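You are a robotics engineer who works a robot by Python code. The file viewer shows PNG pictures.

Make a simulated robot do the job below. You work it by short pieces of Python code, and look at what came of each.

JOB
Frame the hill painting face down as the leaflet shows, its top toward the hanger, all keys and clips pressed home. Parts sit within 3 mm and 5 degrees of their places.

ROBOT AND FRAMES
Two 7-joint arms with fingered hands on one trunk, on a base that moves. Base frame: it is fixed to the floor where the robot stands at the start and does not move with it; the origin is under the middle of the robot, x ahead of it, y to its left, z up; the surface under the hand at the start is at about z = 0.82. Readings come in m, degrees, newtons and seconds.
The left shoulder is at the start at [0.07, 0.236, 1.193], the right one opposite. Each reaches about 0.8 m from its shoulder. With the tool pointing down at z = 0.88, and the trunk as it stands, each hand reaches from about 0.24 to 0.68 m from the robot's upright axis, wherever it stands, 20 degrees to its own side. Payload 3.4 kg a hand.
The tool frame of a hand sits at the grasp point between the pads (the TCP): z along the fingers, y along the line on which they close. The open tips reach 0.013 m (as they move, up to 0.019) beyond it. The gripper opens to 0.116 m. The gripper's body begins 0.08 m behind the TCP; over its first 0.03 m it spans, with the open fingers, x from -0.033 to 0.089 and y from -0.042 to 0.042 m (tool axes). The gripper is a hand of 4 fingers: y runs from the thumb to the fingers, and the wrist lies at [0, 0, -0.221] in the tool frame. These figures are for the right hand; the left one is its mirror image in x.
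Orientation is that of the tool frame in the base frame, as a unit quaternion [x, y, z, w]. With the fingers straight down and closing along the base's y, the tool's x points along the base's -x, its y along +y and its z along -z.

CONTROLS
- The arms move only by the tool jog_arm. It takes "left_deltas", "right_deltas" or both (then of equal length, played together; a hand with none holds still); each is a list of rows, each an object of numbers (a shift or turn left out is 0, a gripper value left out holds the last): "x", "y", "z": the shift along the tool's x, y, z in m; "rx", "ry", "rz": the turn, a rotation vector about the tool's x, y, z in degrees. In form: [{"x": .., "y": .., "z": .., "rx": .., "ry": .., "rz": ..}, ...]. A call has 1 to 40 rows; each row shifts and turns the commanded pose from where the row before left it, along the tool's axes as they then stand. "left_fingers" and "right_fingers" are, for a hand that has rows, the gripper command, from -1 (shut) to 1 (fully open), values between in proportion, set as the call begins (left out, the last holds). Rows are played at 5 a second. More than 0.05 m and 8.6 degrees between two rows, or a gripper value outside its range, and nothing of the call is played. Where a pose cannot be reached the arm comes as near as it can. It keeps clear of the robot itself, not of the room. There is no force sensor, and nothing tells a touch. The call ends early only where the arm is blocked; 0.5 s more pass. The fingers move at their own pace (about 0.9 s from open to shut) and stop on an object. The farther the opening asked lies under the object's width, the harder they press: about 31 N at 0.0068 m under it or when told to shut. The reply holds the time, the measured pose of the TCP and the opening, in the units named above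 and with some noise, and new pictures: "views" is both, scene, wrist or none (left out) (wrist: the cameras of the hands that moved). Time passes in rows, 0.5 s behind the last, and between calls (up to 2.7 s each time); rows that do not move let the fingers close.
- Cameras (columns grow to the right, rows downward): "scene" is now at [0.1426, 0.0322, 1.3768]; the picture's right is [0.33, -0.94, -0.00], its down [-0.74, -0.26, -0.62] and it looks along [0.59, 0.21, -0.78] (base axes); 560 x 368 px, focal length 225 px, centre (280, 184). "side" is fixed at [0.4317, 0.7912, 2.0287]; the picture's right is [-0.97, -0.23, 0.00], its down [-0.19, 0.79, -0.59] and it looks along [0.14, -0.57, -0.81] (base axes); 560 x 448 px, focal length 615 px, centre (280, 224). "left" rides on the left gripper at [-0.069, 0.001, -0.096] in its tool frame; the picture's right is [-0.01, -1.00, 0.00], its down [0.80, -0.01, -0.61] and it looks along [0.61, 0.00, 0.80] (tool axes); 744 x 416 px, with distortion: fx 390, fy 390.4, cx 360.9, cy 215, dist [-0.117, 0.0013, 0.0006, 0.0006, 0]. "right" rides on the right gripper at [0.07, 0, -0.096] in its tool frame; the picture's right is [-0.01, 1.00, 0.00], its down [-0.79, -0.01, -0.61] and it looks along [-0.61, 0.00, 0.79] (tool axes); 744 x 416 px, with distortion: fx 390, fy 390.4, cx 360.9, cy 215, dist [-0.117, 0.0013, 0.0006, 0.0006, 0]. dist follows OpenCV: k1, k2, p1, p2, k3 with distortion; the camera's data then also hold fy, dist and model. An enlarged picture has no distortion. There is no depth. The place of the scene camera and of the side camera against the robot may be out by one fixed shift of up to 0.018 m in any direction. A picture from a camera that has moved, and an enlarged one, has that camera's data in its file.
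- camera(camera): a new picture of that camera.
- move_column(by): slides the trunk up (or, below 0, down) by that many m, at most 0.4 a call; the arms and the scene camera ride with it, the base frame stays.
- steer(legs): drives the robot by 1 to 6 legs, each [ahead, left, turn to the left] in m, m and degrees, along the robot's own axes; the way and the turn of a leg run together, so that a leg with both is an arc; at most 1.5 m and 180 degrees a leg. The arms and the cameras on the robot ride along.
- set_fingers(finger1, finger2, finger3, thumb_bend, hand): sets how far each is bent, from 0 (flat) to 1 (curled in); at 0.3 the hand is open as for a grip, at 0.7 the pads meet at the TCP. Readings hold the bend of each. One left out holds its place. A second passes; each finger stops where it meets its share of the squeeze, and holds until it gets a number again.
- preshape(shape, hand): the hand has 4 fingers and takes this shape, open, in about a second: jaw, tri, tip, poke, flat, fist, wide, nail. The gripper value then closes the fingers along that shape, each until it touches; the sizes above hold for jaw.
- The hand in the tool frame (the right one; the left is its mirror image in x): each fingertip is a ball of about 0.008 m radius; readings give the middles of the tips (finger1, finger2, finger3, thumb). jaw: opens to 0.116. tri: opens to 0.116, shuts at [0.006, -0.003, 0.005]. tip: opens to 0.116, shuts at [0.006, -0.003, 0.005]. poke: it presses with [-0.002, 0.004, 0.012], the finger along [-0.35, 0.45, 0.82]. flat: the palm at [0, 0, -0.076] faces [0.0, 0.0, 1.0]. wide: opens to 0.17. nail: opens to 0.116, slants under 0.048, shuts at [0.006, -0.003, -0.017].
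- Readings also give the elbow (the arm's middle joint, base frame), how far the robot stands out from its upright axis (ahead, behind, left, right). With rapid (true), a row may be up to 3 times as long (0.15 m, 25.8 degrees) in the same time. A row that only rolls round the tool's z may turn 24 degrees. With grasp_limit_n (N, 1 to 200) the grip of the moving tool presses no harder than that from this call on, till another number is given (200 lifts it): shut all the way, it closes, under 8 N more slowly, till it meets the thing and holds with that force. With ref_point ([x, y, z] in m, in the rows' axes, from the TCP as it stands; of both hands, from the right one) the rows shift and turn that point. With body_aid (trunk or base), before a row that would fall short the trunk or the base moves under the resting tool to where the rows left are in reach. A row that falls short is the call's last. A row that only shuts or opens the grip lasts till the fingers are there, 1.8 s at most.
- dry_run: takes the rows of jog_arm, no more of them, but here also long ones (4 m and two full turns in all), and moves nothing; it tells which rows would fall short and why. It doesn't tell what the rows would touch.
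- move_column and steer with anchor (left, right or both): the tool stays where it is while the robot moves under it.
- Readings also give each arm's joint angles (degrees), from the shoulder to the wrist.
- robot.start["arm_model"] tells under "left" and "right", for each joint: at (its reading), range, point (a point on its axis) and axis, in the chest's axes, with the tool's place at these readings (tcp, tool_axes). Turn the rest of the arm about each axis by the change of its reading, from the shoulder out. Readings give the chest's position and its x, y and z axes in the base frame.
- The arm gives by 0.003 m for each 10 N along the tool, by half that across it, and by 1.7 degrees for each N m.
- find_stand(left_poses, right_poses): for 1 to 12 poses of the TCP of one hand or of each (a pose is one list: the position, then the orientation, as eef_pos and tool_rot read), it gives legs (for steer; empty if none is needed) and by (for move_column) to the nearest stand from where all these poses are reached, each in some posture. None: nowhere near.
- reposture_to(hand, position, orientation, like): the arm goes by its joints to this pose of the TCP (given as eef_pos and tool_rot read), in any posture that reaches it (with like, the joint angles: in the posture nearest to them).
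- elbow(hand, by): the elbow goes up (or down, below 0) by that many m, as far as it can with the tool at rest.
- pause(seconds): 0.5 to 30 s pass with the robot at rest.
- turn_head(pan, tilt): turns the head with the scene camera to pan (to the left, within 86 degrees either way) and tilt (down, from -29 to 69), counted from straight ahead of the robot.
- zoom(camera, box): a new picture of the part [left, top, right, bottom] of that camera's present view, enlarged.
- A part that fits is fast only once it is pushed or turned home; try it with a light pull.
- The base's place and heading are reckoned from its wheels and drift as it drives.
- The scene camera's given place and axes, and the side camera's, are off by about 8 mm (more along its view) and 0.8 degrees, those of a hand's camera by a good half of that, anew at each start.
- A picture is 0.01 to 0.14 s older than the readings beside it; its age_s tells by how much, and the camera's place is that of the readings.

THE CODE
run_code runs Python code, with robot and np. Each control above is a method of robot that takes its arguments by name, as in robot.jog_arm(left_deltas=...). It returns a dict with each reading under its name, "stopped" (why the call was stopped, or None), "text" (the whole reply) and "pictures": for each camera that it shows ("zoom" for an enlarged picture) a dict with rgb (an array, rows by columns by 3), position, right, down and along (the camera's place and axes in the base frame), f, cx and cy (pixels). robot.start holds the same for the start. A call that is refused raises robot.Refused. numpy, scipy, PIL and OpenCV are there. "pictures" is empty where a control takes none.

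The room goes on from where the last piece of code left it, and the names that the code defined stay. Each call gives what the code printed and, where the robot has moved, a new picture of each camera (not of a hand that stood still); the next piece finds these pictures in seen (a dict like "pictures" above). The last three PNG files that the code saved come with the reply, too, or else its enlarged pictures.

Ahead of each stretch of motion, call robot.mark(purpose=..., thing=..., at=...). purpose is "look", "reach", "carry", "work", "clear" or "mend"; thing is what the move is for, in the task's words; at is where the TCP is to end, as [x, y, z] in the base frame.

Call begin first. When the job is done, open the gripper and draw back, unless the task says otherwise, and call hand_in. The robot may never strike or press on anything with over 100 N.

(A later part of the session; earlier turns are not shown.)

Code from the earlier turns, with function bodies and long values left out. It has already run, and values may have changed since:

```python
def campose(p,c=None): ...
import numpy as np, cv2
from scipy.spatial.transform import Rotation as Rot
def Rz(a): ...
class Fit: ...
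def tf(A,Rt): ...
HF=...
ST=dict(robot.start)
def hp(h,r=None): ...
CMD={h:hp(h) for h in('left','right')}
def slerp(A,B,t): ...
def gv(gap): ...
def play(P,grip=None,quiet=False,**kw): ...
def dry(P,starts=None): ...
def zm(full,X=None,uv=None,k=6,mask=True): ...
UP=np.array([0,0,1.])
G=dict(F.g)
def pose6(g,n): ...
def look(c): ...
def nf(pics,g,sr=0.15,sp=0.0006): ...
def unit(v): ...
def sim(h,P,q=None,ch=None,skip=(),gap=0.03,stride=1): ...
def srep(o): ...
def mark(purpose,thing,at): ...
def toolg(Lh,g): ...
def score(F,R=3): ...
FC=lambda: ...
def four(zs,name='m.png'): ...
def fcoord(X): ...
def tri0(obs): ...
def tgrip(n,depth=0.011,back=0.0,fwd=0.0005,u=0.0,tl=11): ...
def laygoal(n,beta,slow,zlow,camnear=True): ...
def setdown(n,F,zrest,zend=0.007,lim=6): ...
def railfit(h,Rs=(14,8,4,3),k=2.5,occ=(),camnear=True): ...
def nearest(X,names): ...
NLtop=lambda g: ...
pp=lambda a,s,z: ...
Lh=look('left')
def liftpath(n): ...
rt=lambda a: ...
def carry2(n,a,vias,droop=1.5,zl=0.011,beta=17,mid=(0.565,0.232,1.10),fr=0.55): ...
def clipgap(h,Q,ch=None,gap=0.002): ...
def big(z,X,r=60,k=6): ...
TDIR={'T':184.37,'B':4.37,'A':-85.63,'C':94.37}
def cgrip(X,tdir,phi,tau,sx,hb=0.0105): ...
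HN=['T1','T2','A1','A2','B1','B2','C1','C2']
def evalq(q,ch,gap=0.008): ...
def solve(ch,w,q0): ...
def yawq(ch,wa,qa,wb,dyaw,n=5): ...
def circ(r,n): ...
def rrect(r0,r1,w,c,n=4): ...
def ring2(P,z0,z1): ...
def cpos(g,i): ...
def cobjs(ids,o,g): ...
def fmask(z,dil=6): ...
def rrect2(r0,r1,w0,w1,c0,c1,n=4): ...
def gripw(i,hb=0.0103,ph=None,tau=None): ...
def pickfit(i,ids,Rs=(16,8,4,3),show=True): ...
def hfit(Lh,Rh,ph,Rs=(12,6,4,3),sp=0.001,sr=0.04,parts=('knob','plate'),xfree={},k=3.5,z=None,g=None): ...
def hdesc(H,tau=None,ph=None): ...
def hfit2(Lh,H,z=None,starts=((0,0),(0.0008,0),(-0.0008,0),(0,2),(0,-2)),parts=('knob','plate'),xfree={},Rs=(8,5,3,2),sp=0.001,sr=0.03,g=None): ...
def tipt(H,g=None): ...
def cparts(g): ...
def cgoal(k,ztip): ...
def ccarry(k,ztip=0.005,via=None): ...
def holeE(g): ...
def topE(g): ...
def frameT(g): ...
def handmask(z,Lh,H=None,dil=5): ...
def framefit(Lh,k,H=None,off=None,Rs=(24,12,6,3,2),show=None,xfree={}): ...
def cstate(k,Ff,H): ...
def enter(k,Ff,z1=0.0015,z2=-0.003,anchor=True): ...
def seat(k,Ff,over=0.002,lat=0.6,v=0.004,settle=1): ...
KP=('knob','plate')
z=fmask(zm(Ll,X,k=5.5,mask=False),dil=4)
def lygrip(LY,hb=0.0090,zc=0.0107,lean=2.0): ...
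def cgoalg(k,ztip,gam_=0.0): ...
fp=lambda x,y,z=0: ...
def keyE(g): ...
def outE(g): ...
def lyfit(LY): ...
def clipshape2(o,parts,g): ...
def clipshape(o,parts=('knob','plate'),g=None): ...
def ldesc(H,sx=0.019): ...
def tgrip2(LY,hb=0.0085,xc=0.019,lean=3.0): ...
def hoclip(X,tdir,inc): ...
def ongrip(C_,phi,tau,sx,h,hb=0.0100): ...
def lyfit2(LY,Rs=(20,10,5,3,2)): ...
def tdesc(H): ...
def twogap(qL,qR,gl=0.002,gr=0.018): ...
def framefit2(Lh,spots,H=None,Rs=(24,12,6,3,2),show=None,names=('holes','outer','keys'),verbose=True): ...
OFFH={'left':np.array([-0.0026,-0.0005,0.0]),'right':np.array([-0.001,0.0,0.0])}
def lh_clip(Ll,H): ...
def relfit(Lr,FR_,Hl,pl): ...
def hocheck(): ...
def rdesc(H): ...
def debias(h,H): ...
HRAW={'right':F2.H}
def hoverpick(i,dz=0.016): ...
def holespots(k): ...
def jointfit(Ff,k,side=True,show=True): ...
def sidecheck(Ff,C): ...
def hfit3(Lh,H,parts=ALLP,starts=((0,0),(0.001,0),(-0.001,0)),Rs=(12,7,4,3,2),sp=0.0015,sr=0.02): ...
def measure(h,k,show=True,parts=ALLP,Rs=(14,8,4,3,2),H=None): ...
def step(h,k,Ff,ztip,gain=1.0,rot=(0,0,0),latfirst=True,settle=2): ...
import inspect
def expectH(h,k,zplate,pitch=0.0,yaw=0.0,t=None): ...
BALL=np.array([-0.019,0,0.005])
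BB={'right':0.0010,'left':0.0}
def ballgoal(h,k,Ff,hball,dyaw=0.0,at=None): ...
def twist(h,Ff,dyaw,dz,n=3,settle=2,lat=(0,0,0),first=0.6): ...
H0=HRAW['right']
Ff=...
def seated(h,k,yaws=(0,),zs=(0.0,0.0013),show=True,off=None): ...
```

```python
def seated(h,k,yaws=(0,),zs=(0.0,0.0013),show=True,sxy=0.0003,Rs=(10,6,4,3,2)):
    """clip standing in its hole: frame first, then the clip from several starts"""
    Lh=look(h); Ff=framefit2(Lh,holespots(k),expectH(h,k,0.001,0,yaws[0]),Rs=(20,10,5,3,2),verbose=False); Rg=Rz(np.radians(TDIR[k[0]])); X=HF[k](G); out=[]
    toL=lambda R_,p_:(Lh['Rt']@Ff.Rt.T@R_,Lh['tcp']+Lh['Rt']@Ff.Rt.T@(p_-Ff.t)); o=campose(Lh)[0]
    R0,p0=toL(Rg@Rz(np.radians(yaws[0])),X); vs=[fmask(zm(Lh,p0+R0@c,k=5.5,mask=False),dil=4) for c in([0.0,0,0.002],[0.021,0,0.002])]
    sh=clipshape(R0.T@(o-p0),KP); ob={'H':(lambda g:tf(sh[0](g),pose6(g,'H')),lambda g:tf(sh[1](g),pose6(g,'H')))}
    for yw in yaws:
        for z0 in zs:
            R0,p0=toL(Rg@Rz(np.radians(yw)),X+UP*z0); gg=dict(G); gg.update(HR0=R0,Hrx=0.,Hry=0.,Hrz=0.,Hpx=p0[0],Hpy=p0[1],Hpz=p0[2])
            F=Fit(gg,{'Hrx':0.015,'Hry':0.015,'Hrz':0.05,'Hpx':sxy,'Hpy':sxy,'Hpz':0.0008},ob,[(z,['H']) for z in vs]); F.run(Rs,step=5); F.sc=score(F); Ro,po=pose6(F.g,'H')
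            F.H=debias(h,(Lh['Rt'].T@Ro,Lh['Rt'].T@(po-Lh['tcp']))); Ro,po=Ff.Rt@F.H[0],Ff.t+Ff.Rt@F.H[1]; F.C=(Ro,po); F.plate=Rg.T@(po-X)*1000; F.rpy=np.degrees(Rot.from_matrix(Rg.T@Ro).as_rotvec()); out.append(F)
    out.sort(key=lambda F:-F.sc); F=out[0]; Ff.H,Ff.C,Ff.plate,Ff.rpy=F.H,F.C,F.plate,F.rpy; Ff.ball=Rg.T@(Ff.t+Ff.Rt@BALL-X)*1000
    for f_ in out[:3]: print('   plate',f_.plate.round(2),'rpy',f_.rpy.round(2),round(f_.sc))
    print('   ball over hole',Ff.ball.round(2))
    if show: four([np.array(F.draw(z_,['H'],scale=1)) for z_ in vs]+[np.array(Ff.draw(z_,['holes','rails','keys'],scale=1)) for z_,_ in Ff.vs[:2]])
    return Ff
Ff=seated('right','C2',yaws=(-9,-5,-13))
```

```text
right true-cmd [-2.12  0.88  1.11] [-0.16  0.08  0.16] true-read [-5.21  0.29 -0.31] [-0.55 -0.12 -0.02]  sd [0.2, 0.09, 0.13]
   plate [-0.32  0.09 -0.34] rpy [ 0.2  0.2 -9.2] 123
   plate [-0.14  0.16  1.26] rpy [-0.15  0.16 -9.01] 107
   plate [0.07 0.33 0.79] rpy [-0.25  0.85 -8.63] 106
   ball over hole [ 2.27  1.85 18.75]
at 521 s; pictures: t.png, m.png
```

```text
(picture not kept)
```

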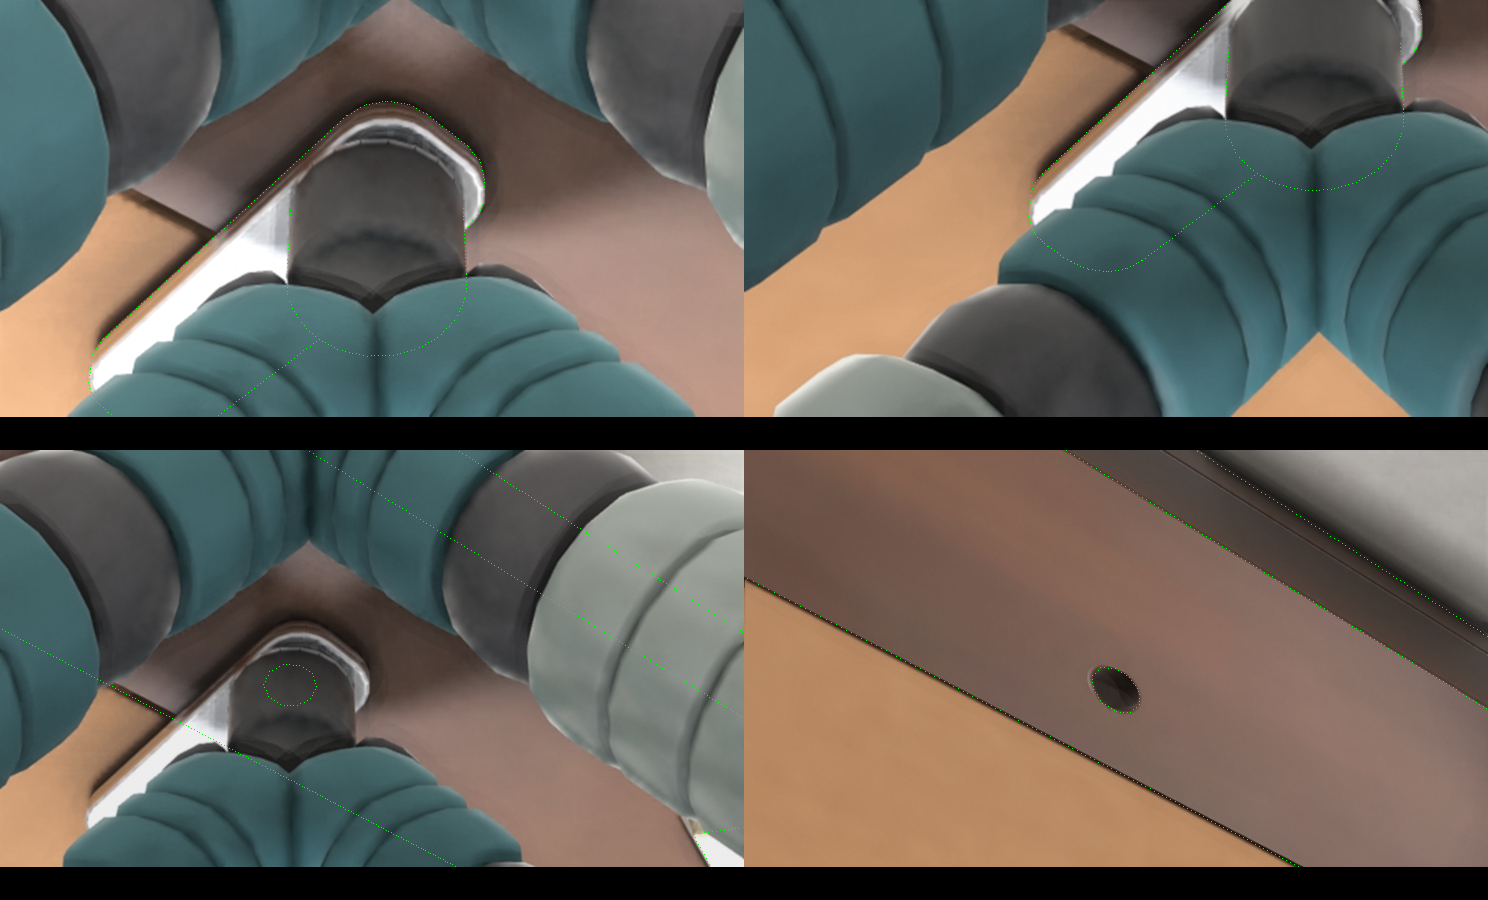

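```python
p,Rm=CMD['right']; b=p+Rm@BALL; X=HF['C2'](G)
def ballat(h,k,Rm,hball,off=(0,0,0)):
    fw=unit((Rm[:,0]*(-1 if h=='right' else 1))*[1,1,0]); return HF[k](G)+UP*hball+fw*BB[h]-np.array(off)-Rm@BALL,Rm
R2=Rz(np.radians(-24.5))@Rm; w=ballat('right','C2',R2,0.017,off=(0,0.0003,-0.0003))
P=[(p+UP*0.003,Rm)]+[(lambda R_,t:(b+(w[0]+R2@BALL-b)*t+UP*0.004*(1-t)-R_@BALL,R_))(slerp(Rm,R2,t),t) for t in (0.33,0.67,1.0)]
print(srep(sim('right',P,gap=0.018)),dry({'right':P}))
mark('mend','first clip, to turn its tongue square',w[0])
play({'right':P+[P[-1]]},{'right':gv(0.018)},quiet=True); print(ST['right_fingertips'],ST['time_s'])
Ff=seated('right','C2',yaws=(-9,))
```

```text
({'e': 0.0, 'lim': 20.804, 'leaf': 0.036, 'table': 0.064}, [81.0, -0.0, -126.0, 91.0, 78.0, -54.0, -119.0]) every row is in reach
[[0.0189, 0.0169, 0.0058], [-0.0186, 0.0166, 0.004], [-0.0187, -0.0169, 0.0054], [0.019, -0.0167, 0.0042]] 522.6
right true-cmd [0.79 0.73 0.11] [ 0.11 -0.15  0.39] true-read [-4.83  0.77 -0.98] [-0.07 -0.03 -0.09]  sd [0.27, 0.1, 0.17]
   plate [ 0.29 -0.33 -0.43] rpy [ 0.57  0.27 -7.23] 135
   plate [ 0.4  -0.34  1.28] rpy [ 0.59  0.31 -8.11] 76
   ball over hole [ 1.34 -0.53 17.43]
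at 523 s; pictures: scene, right, side, t.png, m.png
```

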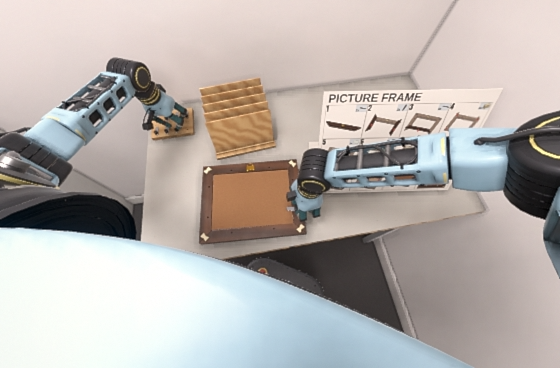

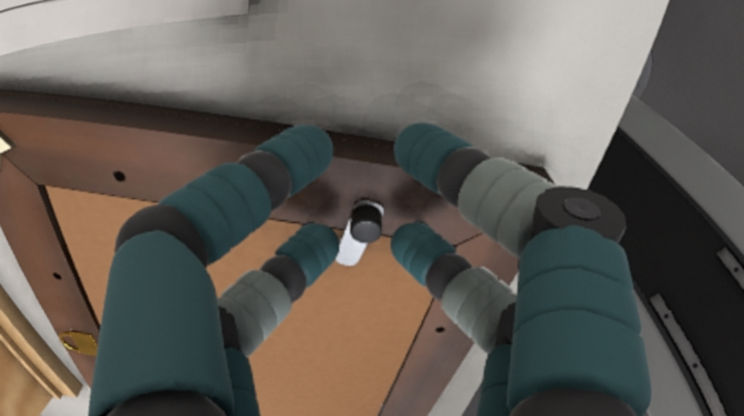

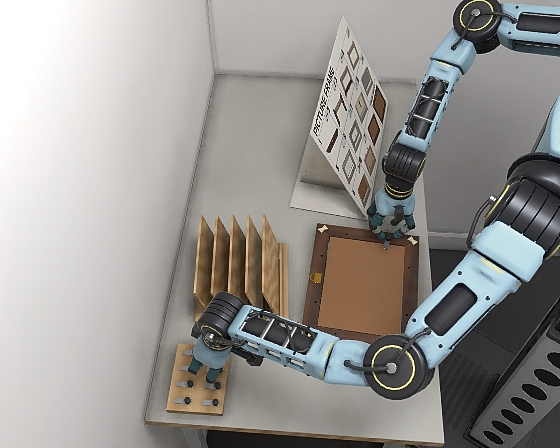

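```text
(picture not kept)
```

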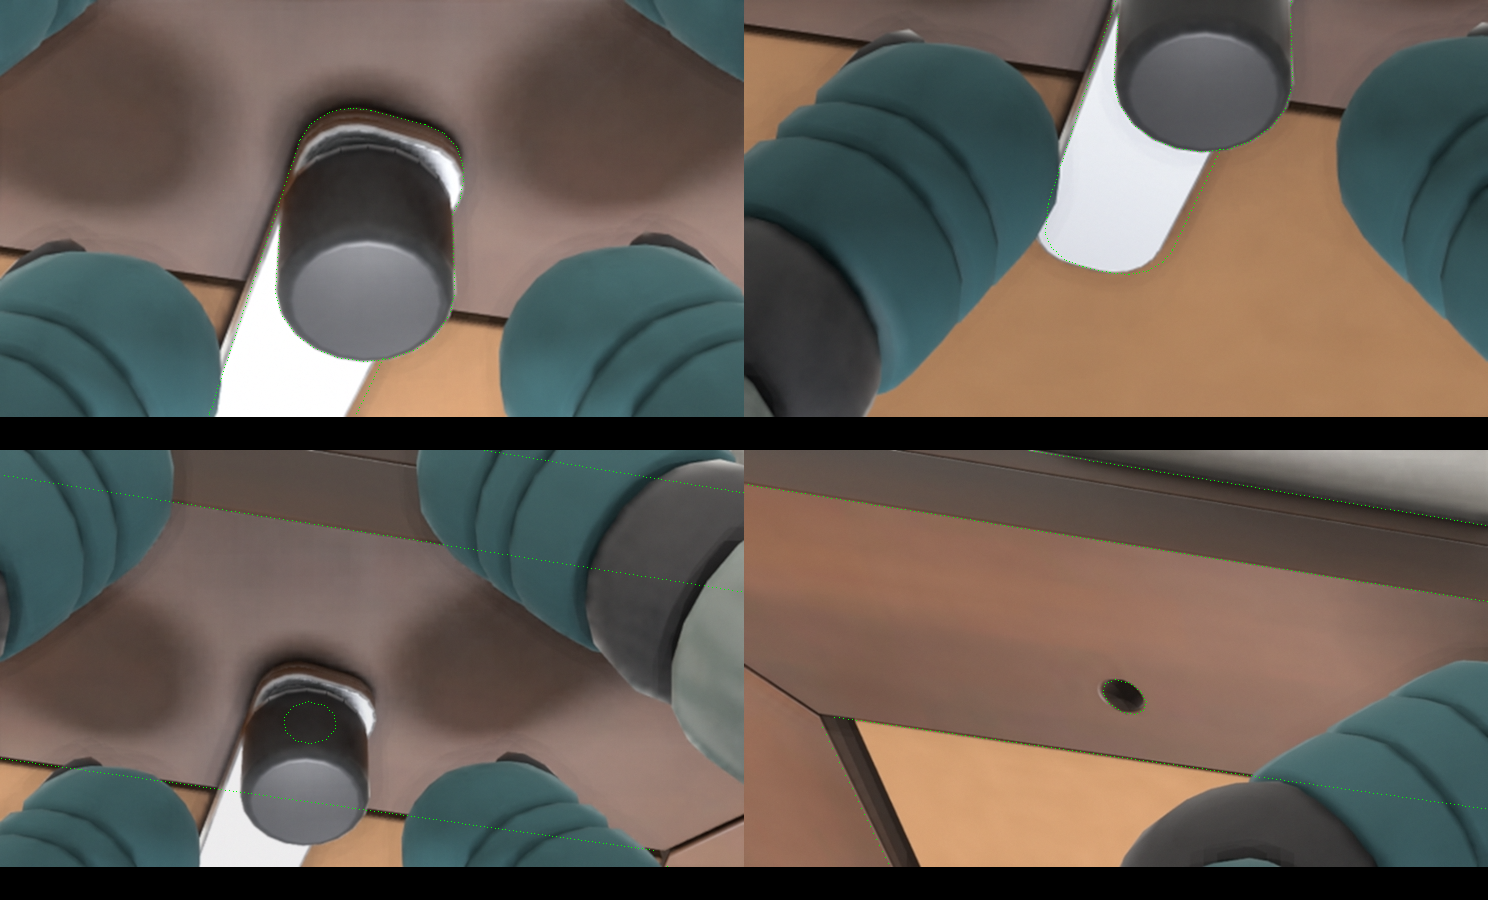

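```python
Ff=seated('right','C2',yaws=(-9.5,-11),zs=(-0.0003,0.0003,0.0009),sxy=0.0005,Rs=(6,4,3,2))
```

```text
right true-cmd [0.8  0.72 0.11] [ 0.12 -0.16  0.38] true-read [-4.83  0.77 -0.97] [-0.06 -0.03 -0.09]  sd [0.27, 0.1, 0.17]
   plate [ 0.33 -0.36 -0.51] rpy [ 0.21  0.32 -9.45] 166
   plate [ 0.33 -0.36 -0.5 ] rpy [ 0.22  0.32 -9.46] 166
   plate [ 0.3  -0.36 -0.47] rpy [ 0.22  0.33 -9.46] 165
   ball over hole [ 1.33 -0.53 17.44]
at 523 s; pictures: t.png, m.png
```

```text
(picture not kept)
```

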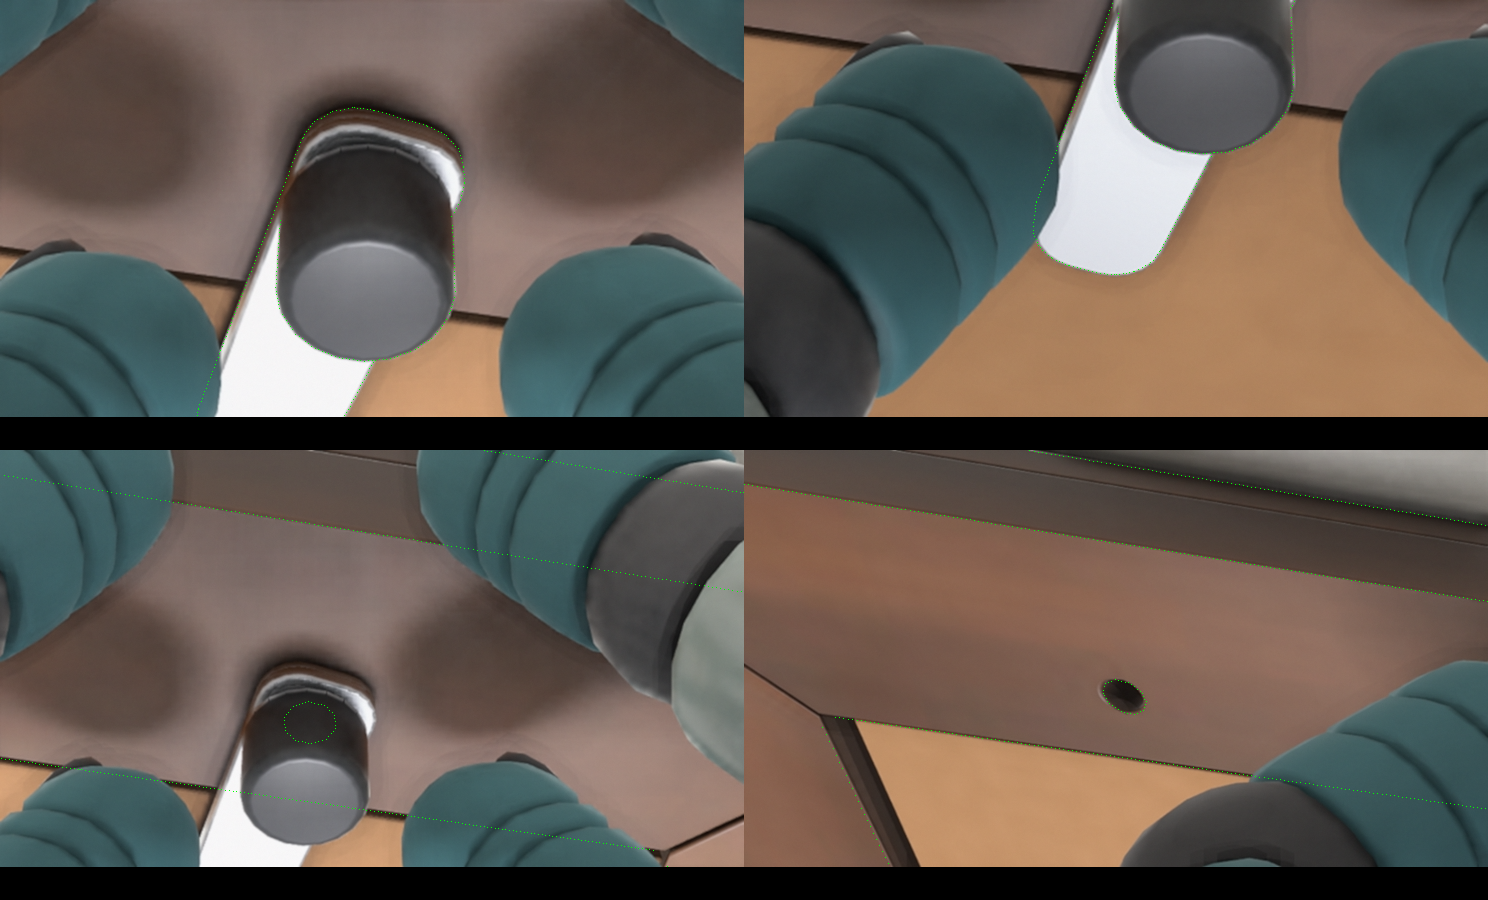

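```python
p,Rm=CMD['right']; tgt=p+UP*(0.0084-0.01744)
mark('mend','first clip, to turn its tongue square',tgt)
play({'right':[((p+tgt)/2,Rm),(tgt,Rm),(tgt,Rm)]},quiet=True)
Ff=seated('right','C2',yaws=(-9.5,),zs=(-0.0003,),sxy=0.0005,Rs=(6,4,3,2),show=False)
```

```text
right true-cmd [0.77 0.92 0.72] [0.06 0.02 0.28] true-read [-5.48 -0.33 -0.51] [-0.21  0.22 -0.2 ]  sd [0.3, 0.1, 0.17]
   plate [ 0.49 -0.03 -0.61] rpy [ 0.32  0.13 -8.8 ] 75
   ball over hole [ 1.53 -0.54  9.  ]
at 523 s; pictures: scene, right, side, t.png
```

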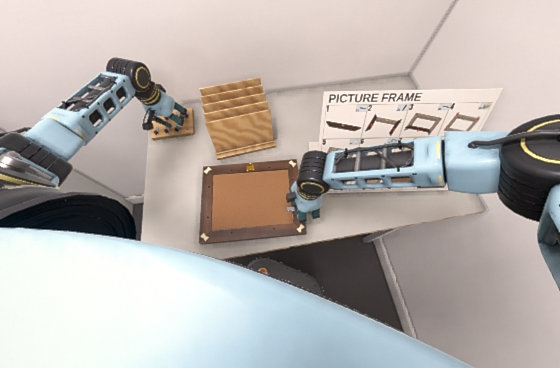

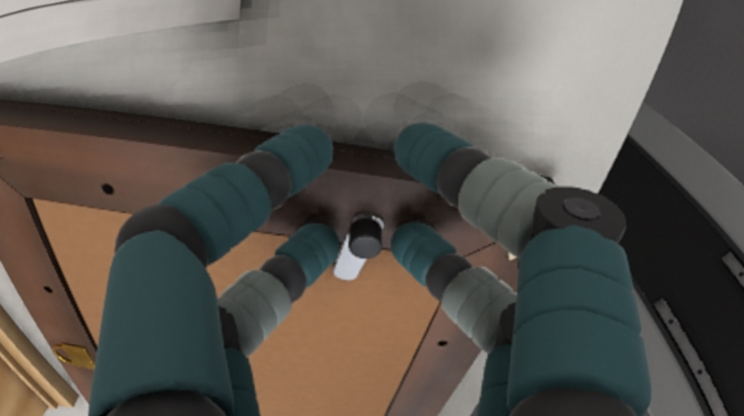

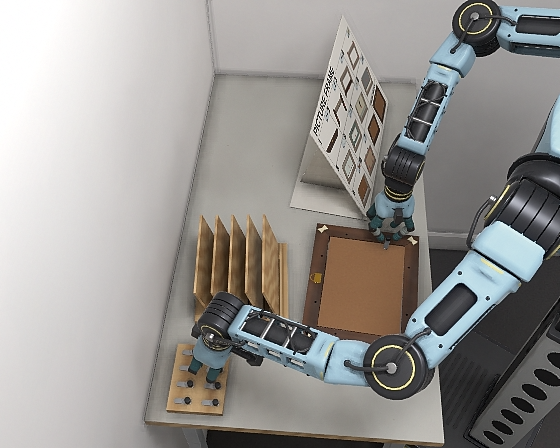

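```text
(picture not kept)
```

```python
p,Rm=CMD['right']; q=(p-UP*0.0005,Rm)
play({'right':[q,q,q]},{'right':-1},quiet=True,grasp_limit_n=6); print(ST['right_fingertips'],ST['time_s'])
twist('right',Ff,9.5,0.0,first=0)
Ff=seated('right','C2',yaws=(-9.5,-5,0),zs=(-0.0003,),sxy=0.0005,Rs=(6,4,3,2))
```

```text
[[0.0183, 0.0048, 0.0039], [-0.0185, 0.011, 0.0038], [-0.0195, -0.0109, 0.0044], [0.0192, -0.0071, 0.0044]] 524.7
twist 9.5 0.0 [[0.0183, 0.0048, 0.0039], [-0.0185, 0.011, 0.0038], [-0.0195, -0.0109, 0.0044], [0.0192, -0.0071, 0.0044]] 525.8 give [ 1.  -0.8  1.1]
right true-cmd [-0.57  0.33  0.92] [ 0.09  0.2  -0.06] true-read [-4.74  0.14  0.09] [-0.21 -0.05 -0.35]  sd [0.26, 0.11, 0.2]
   plate [ 0.   -0.14 -0.04] rpy [ 0.02  0.27 -9.1 ] 87
   plate [ 0.   -0.13 -0.03] rpy [ 0.08  0.25 -9.13] 87
   plate [ 0.1   0.04 -0.16] rpy [ 0.66  0.43 -4.92] 51
   ball over hole [1.07 0.75 8.73]
at 526 s; pictures: scene, right, side, t.png, m.png
```

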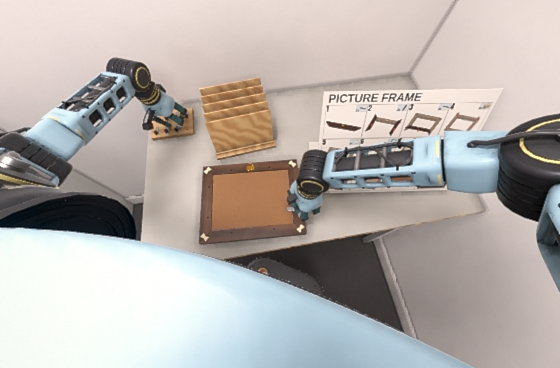

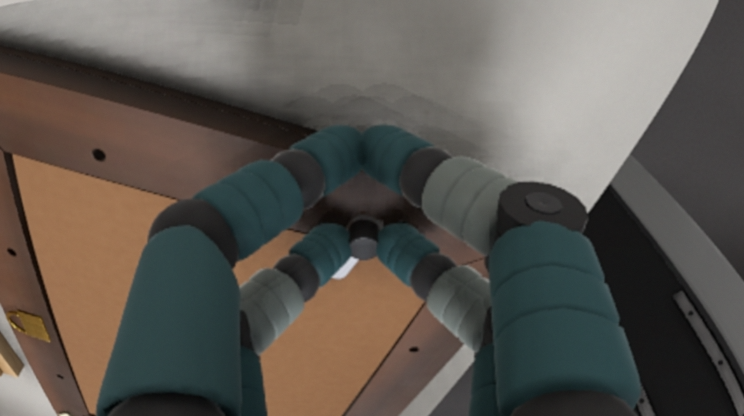

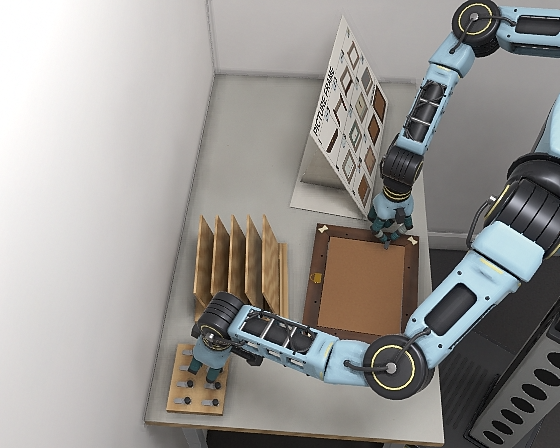

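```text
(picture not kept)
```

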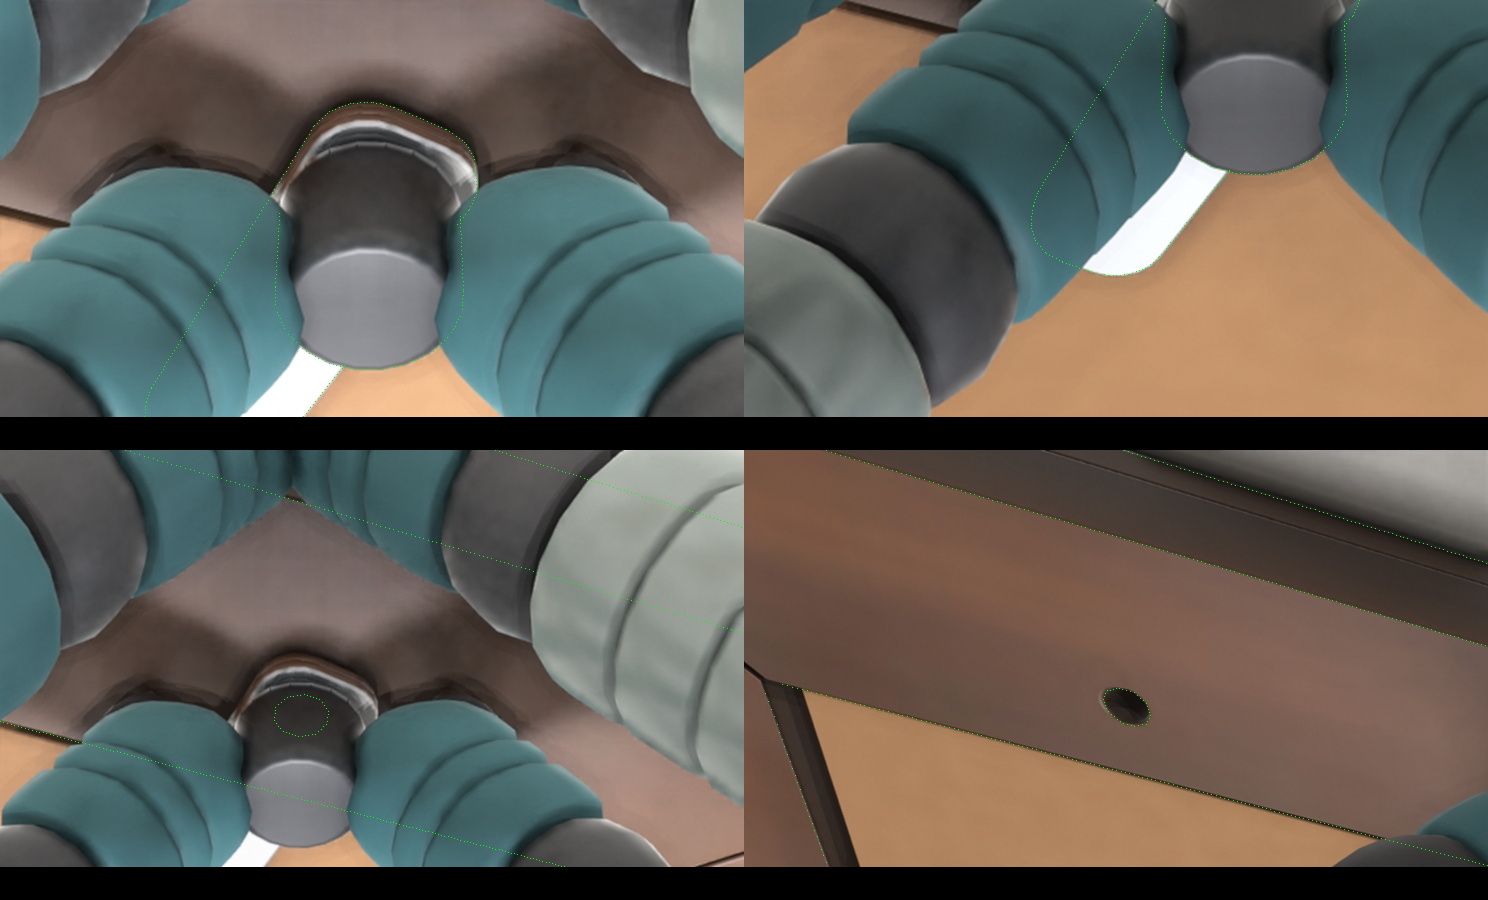

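```python
p,Rm=CMD['right']; mark('mend','first clip, to free it and set it square',p+UP*0.003)
play({'right':[(p,Rm),(p+UP*0.0015,Rm),(p+UP*0.0035,Rm),(p+UP*0.0035,Rm)]},{'right':-1},quiet=True,grasp_limit_n=12); print(ST['right_fingertips'],ST['time_s'])
Ff=seated('right','C2',yaws=(-9.2,),zs=(-0.0002,0.0012,0.0026),sxy=0.0005,Rs=(6,4,3,2))
```

```text
[[0.0185, 0.0051, 0.0033], [-0.0185, 0.011, 0.0038], [-0.0195, -0.0109, 0.0044], [0.0193, -0.0052, 0.0028]] 526.8
right true-cmd [-0.49  0.   -1.92] [ 0.24  0.33 -0.04] true-read [-5.27 -0.57 -1.75] [ 0.06  0.27 -0.18]  sd [0.26, 0.11, 0.2]
   plate [-0.24 -0.04  0.41] rpy [ 0.02  0.48 -9.04] 84
   plate [0.12 0.27 0.92] rpy [ -0.31   0.32 -11.1 ] 28
   plate [0.13 0.06 2.55] rpy [ 0.03 -0.04 -9.7 ] 26
   ball over hole [0.75 0.71 9.46]
at 527 s; pictures: scene, side, t.png, m.png
```

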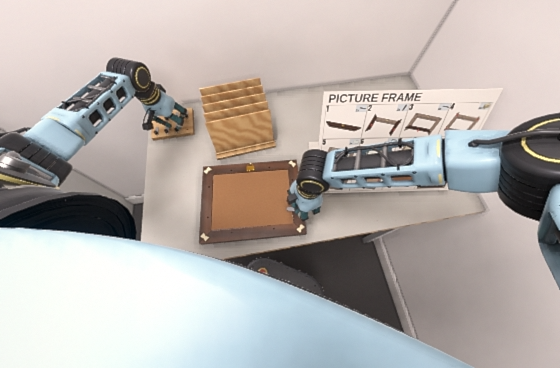

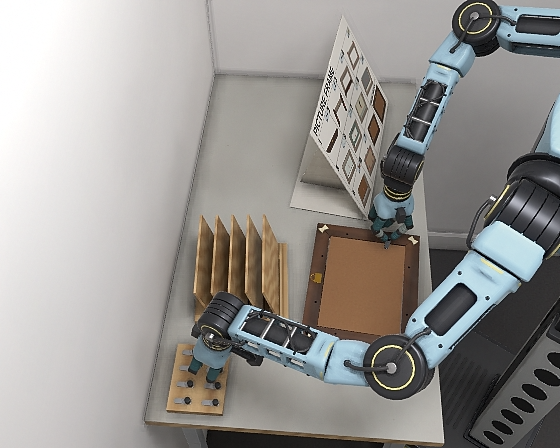

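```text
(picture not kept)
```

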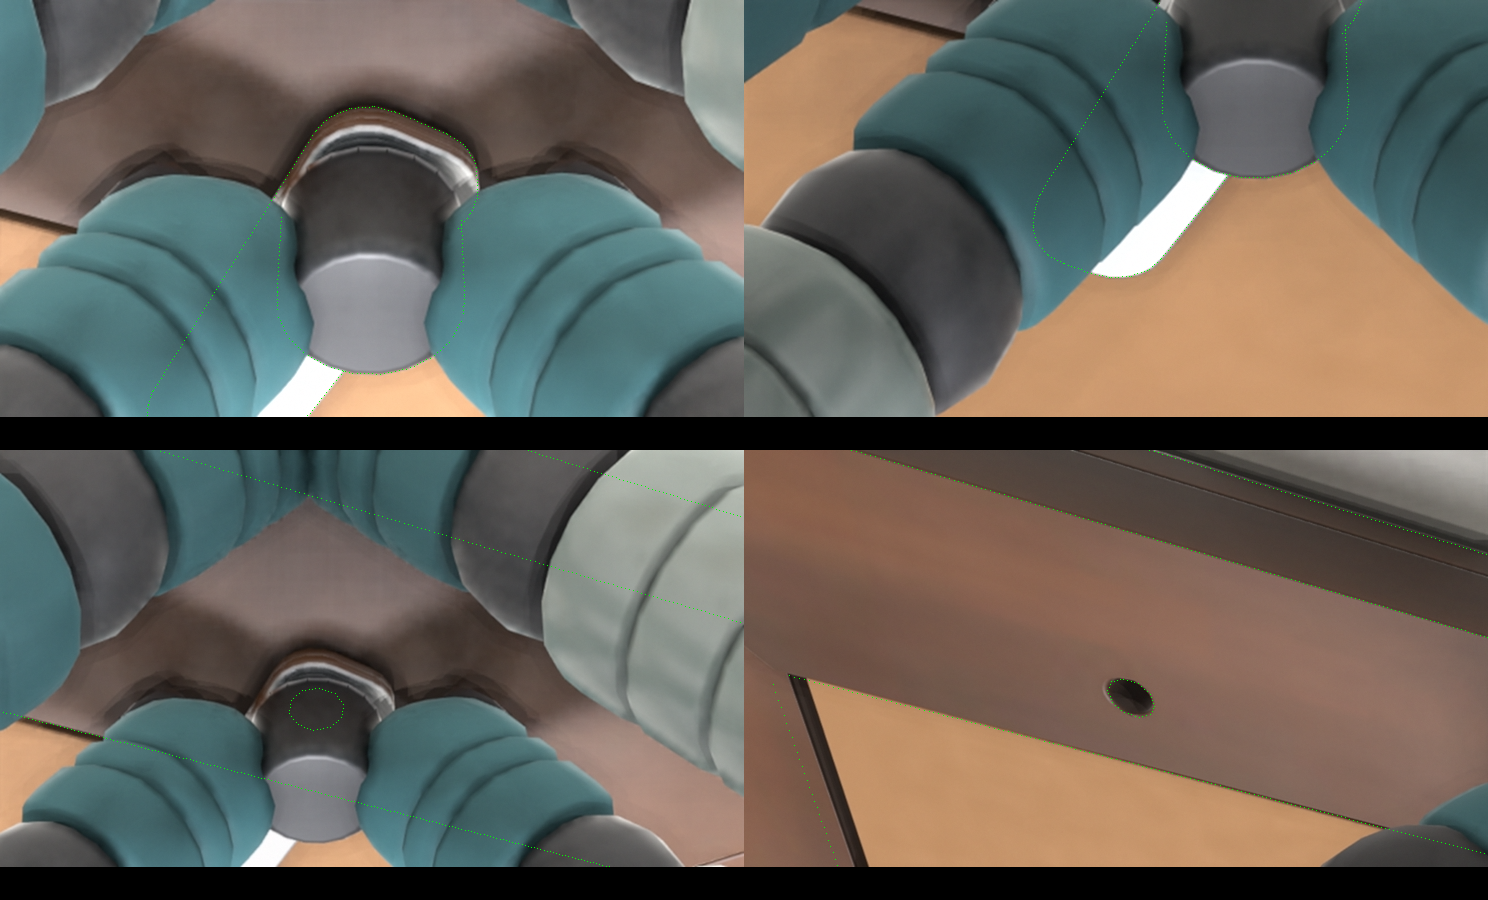

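```python
p,Rm=CMD['right']; q=(p-UP*0.004,Rm)
play({'right':[(p-UP*0.002,Rm),q,q]},{'right':-1},quiet=True,grasp_limit_n=25); print(ST['right_fingertips'],ST['time_s'])
twist('right',Ff,10,0.0,first=0,n=2)
Ff=seated('right','C2',yaws=(-9.2,-5,-1),zs=(-0.0001,),sxy=0.0005,Rs=(6,4,3,2))
```

```text
[[0.0189, 0.0049, 0.003], [-0.0189, 0.0094, 0.004], [-0.0185, -0.0114, 0.0042], [0.02, -0.0058, 0.0024]] 527.4
twist 10 0.0 [[0.0189, 0.0049, 0.003], [-0.0189, 0.0094, 0.004], [-0.0185, -0.0114, 0.0042], [0.02, -0.0058, 0.0024]] 528.3 give [2.2 1.1 0.3]
right true-cmd [-0.34  0.07  1.18] [-0.18  0.03 -0.01] true-read [-5.77 -2.03  1.16] [-0.43  0.11 -0.31]  sd [0.18, 0.08, 0.14]
   plate [-0.52 -0.06 -0.1 ] rpy [-0.01  0.25 -8.45] 54
   plate [-0.42  0.05 -0.19] rpy [ 0.23 -0.01 -6.43] 47
   plate [-0.13  0.18 -0.47] rpy [ 0.24 -0.06 -1.39] 37
   ball over hole [0.76 0.54 8.4 ]
at 528 s; pictures: scene, right, side, t.png, m.png
```

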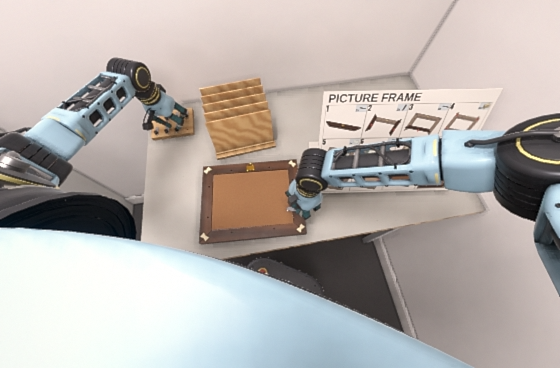

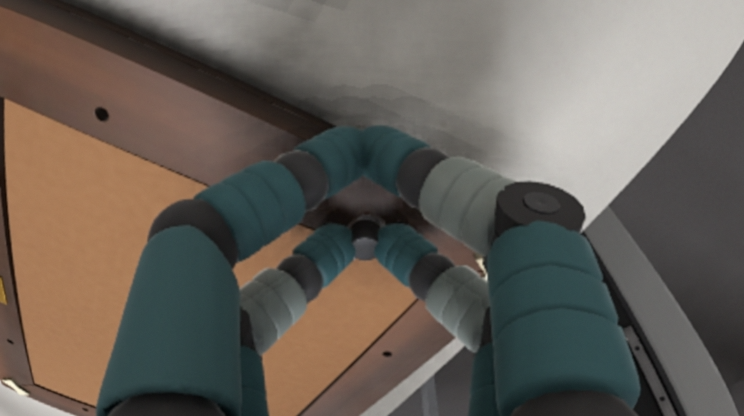

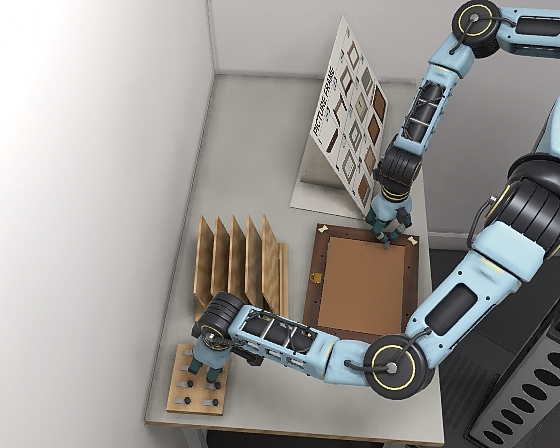

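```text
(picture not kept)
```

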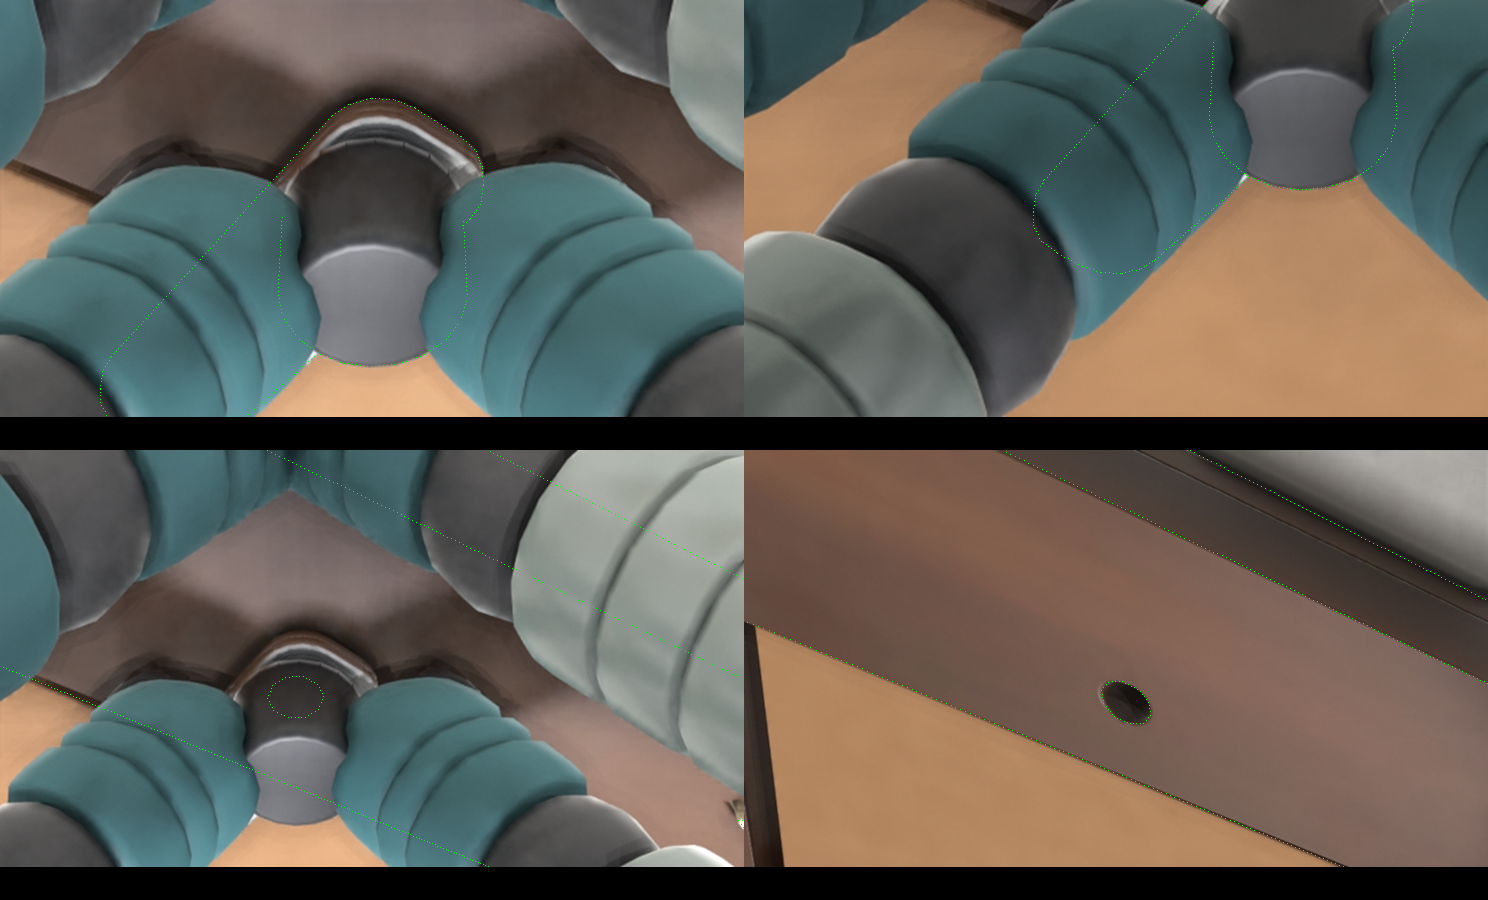

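```python
print({k:round(float(v)*1000,2) for k,v in G.items() if isinstance(v,float) and not k.startswith(('n','c0','c1','c2','c3','c4','c5','c6','c7')) and k[0] in 'cwhWHr' })
for k in HN: print(k,(fcoord(HF[k](G))).round(1))
p,Rm=CMD['right']; b=p+Rm@BALL; psi=np.degrees(np.arctan2(Rm[1,0],Rm[0,0]))-(TDIR['C']-180); print('psi',psi)
def about(Rm,b,dyaw=0,pitch=0,dz=0):
    R2=Rz(np.radians(dyaw))@Rm@Rot.from_rotvec([0,np.radians(pitch),0]).as_matrix(); return b+UP*dz-R2@BALL,R2
for dy in (-90,-98,-105):
    P=[about(Rm,b,dy*t,0,0.005) for t in np.linspace(0,1,13)]+[about(Rm,b,dy,-a,0.001) for a in (0,5,10,15)]
    near=P[-4][0]+P[-4][1]@[0.019,0,0.003]; near2=P[-1][0]+P[-1][1]@[0.019,0,0.003]
    print(dy,fcoord(near).round(1),fcoord(near2).round(1),srep(sim('right',P,gap=0.018)),dry({'right':P}))
```

```text
{'W': 32.0, 'Wl': 40.0, 'H': 19.5, 'hl': 5.9, 'c': 10.3, 'right0': -0.08, 'right1': -2.23, 'right2': 11.74, 'right3': -0.49, 'right4': -1.84, 'right5': -3.2, 'cKr': 5.94, 'cKh': 11.97, 'cKf': 1.21, 'cK0': 2.5, 'cPr': 6.99, 'cPf': 28.18, 'cPw': 5.07, 'cPc': 3.98, 'cPt': 2.49, 'cPe': 0.42, 'cGr': 1.97, 'cGl': 9.07, 'cGf': 1.05, 'cbx': 677.73, 'cby': 296.72, 'cbt': 168.57, 'cPv': 5.85, 'cPd': 3.95, 'cP0': 0.0, 'cGt': 1.14, 'hR': 2.5}
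T1 [98.2 60.1  0. ]
T2 [ 98.2 -59.9   0. ]
A1 [-48.2 128.    0. ]
A2 [ 47.8 127.9   0. ]
B1 [-98.2 -60.1   0. ]
B2 [-98.2  59.9   0. ]
C1 [  48.  -127.9    0. ]
C2 [ -48. -128.    0.]
psi 29.871953034050826
-90 [ -81.2 -146.2    9.7] [ -80.3 -145.9   -0.1] ({'e': 0.0, 'lim': 20.443, 'leaf': 0.031, 'table': 0.043}, [74.0, 10.0, -126.0, 105.0, 44.0, -51.0, -29.0]) every row is in reach
-98 [ -83.5 -141.4    9.7] [ -82.6 -141.2   -0.1] ({'e': 0.0, 'lim': 20.443, 'leaf': 0.031, 'table': 0.043}, [73.0, 9.0, -125.0, 105.0, 43.0, -55.0, -19.0]) every row is in reach
-105 [ -85.  -137.     9.7] [ -84.  -136.9   -0.1] ({'e': 0.0, 'self': 0.078, 'lim': 20.443, 'leaf': 0.032, 'table': 0.043}, [72.0, 7.0, -125.0, 105.0, 42.0, -57.0, -11.0]) every row is in reach
at 528 s; pictures: scene, side
```

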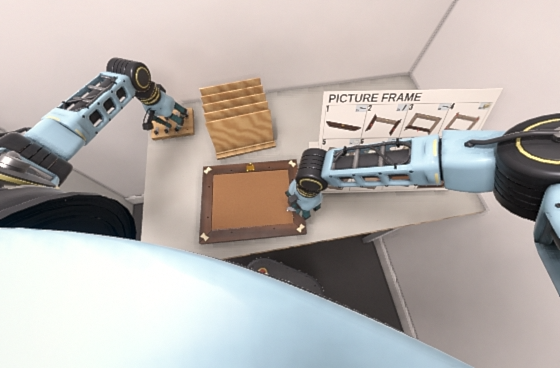

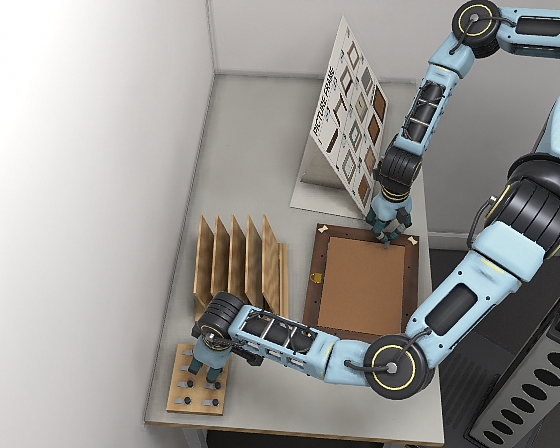

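```python
p,Rm=CMD['right']; b=p+Rm@BALL
R2=Rz(np.radians(-100))@Rm; w=ballat('right','C2',R2,0.0155,off=(0,0.0003,0.0003)); b2=w[0]+R2@BALL
P=[(p,Rm),about(Rm,b,-3,0,0.006)]+[about(Rm,b+UP*0.009*(1-t)+(b2-b)*t,-3-97*t) for t in np.linspace(0,1,13)[1:]]
mark('mend','first clip, to lever it out and set it square',w[0])
play({'right':P+[P[-1]]*2},{'right':gv(0.018)},quiet=True); print(ST['right_fingertips'],ST['time_s'])
Ff=seated('right','C2',yaws=(-9.2,),zs=(-0.0001,),sxy=0.0005,Rs=(6,4,3,2))
```

```text
[[0.0193, 0.0171, 0.0049], [-0.0189, 0.018, 0.005], [-0.0195, -0.0173, 0.0047], [0.019, -0.0167, 0.0046]] 532.3
right true-cmd [-0.28  0.17 -1.43] [ 0.49 -0.17 -0.11] true-read [-6.32 -0.13 -0.82] [ 0.27 -0.13 -0.38]  sd [0.03, 0.07, 0.13]
   plate [ 0.03  0.21 -0.43] rpy [-0.17 -0.86 -8.72] 95
   ball over hole [ 0.23 -0.68 13.89]
at 532 s; pictures: scene, right, side, t.png, m.png
```

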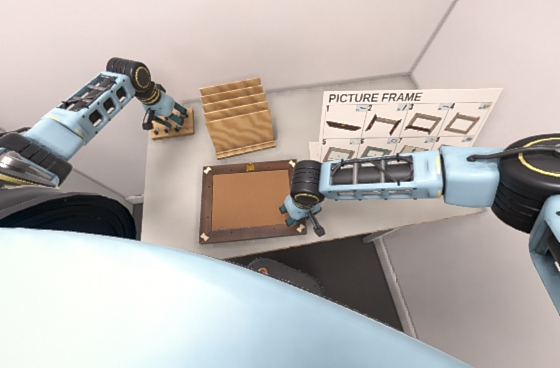

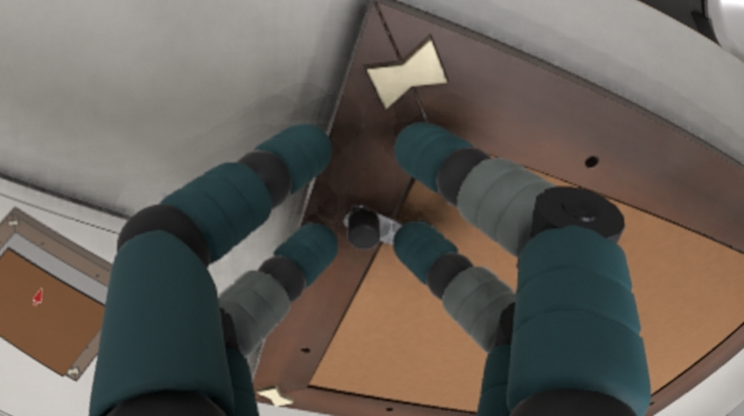

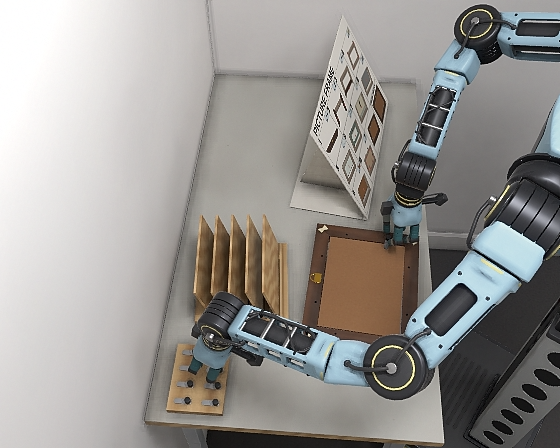

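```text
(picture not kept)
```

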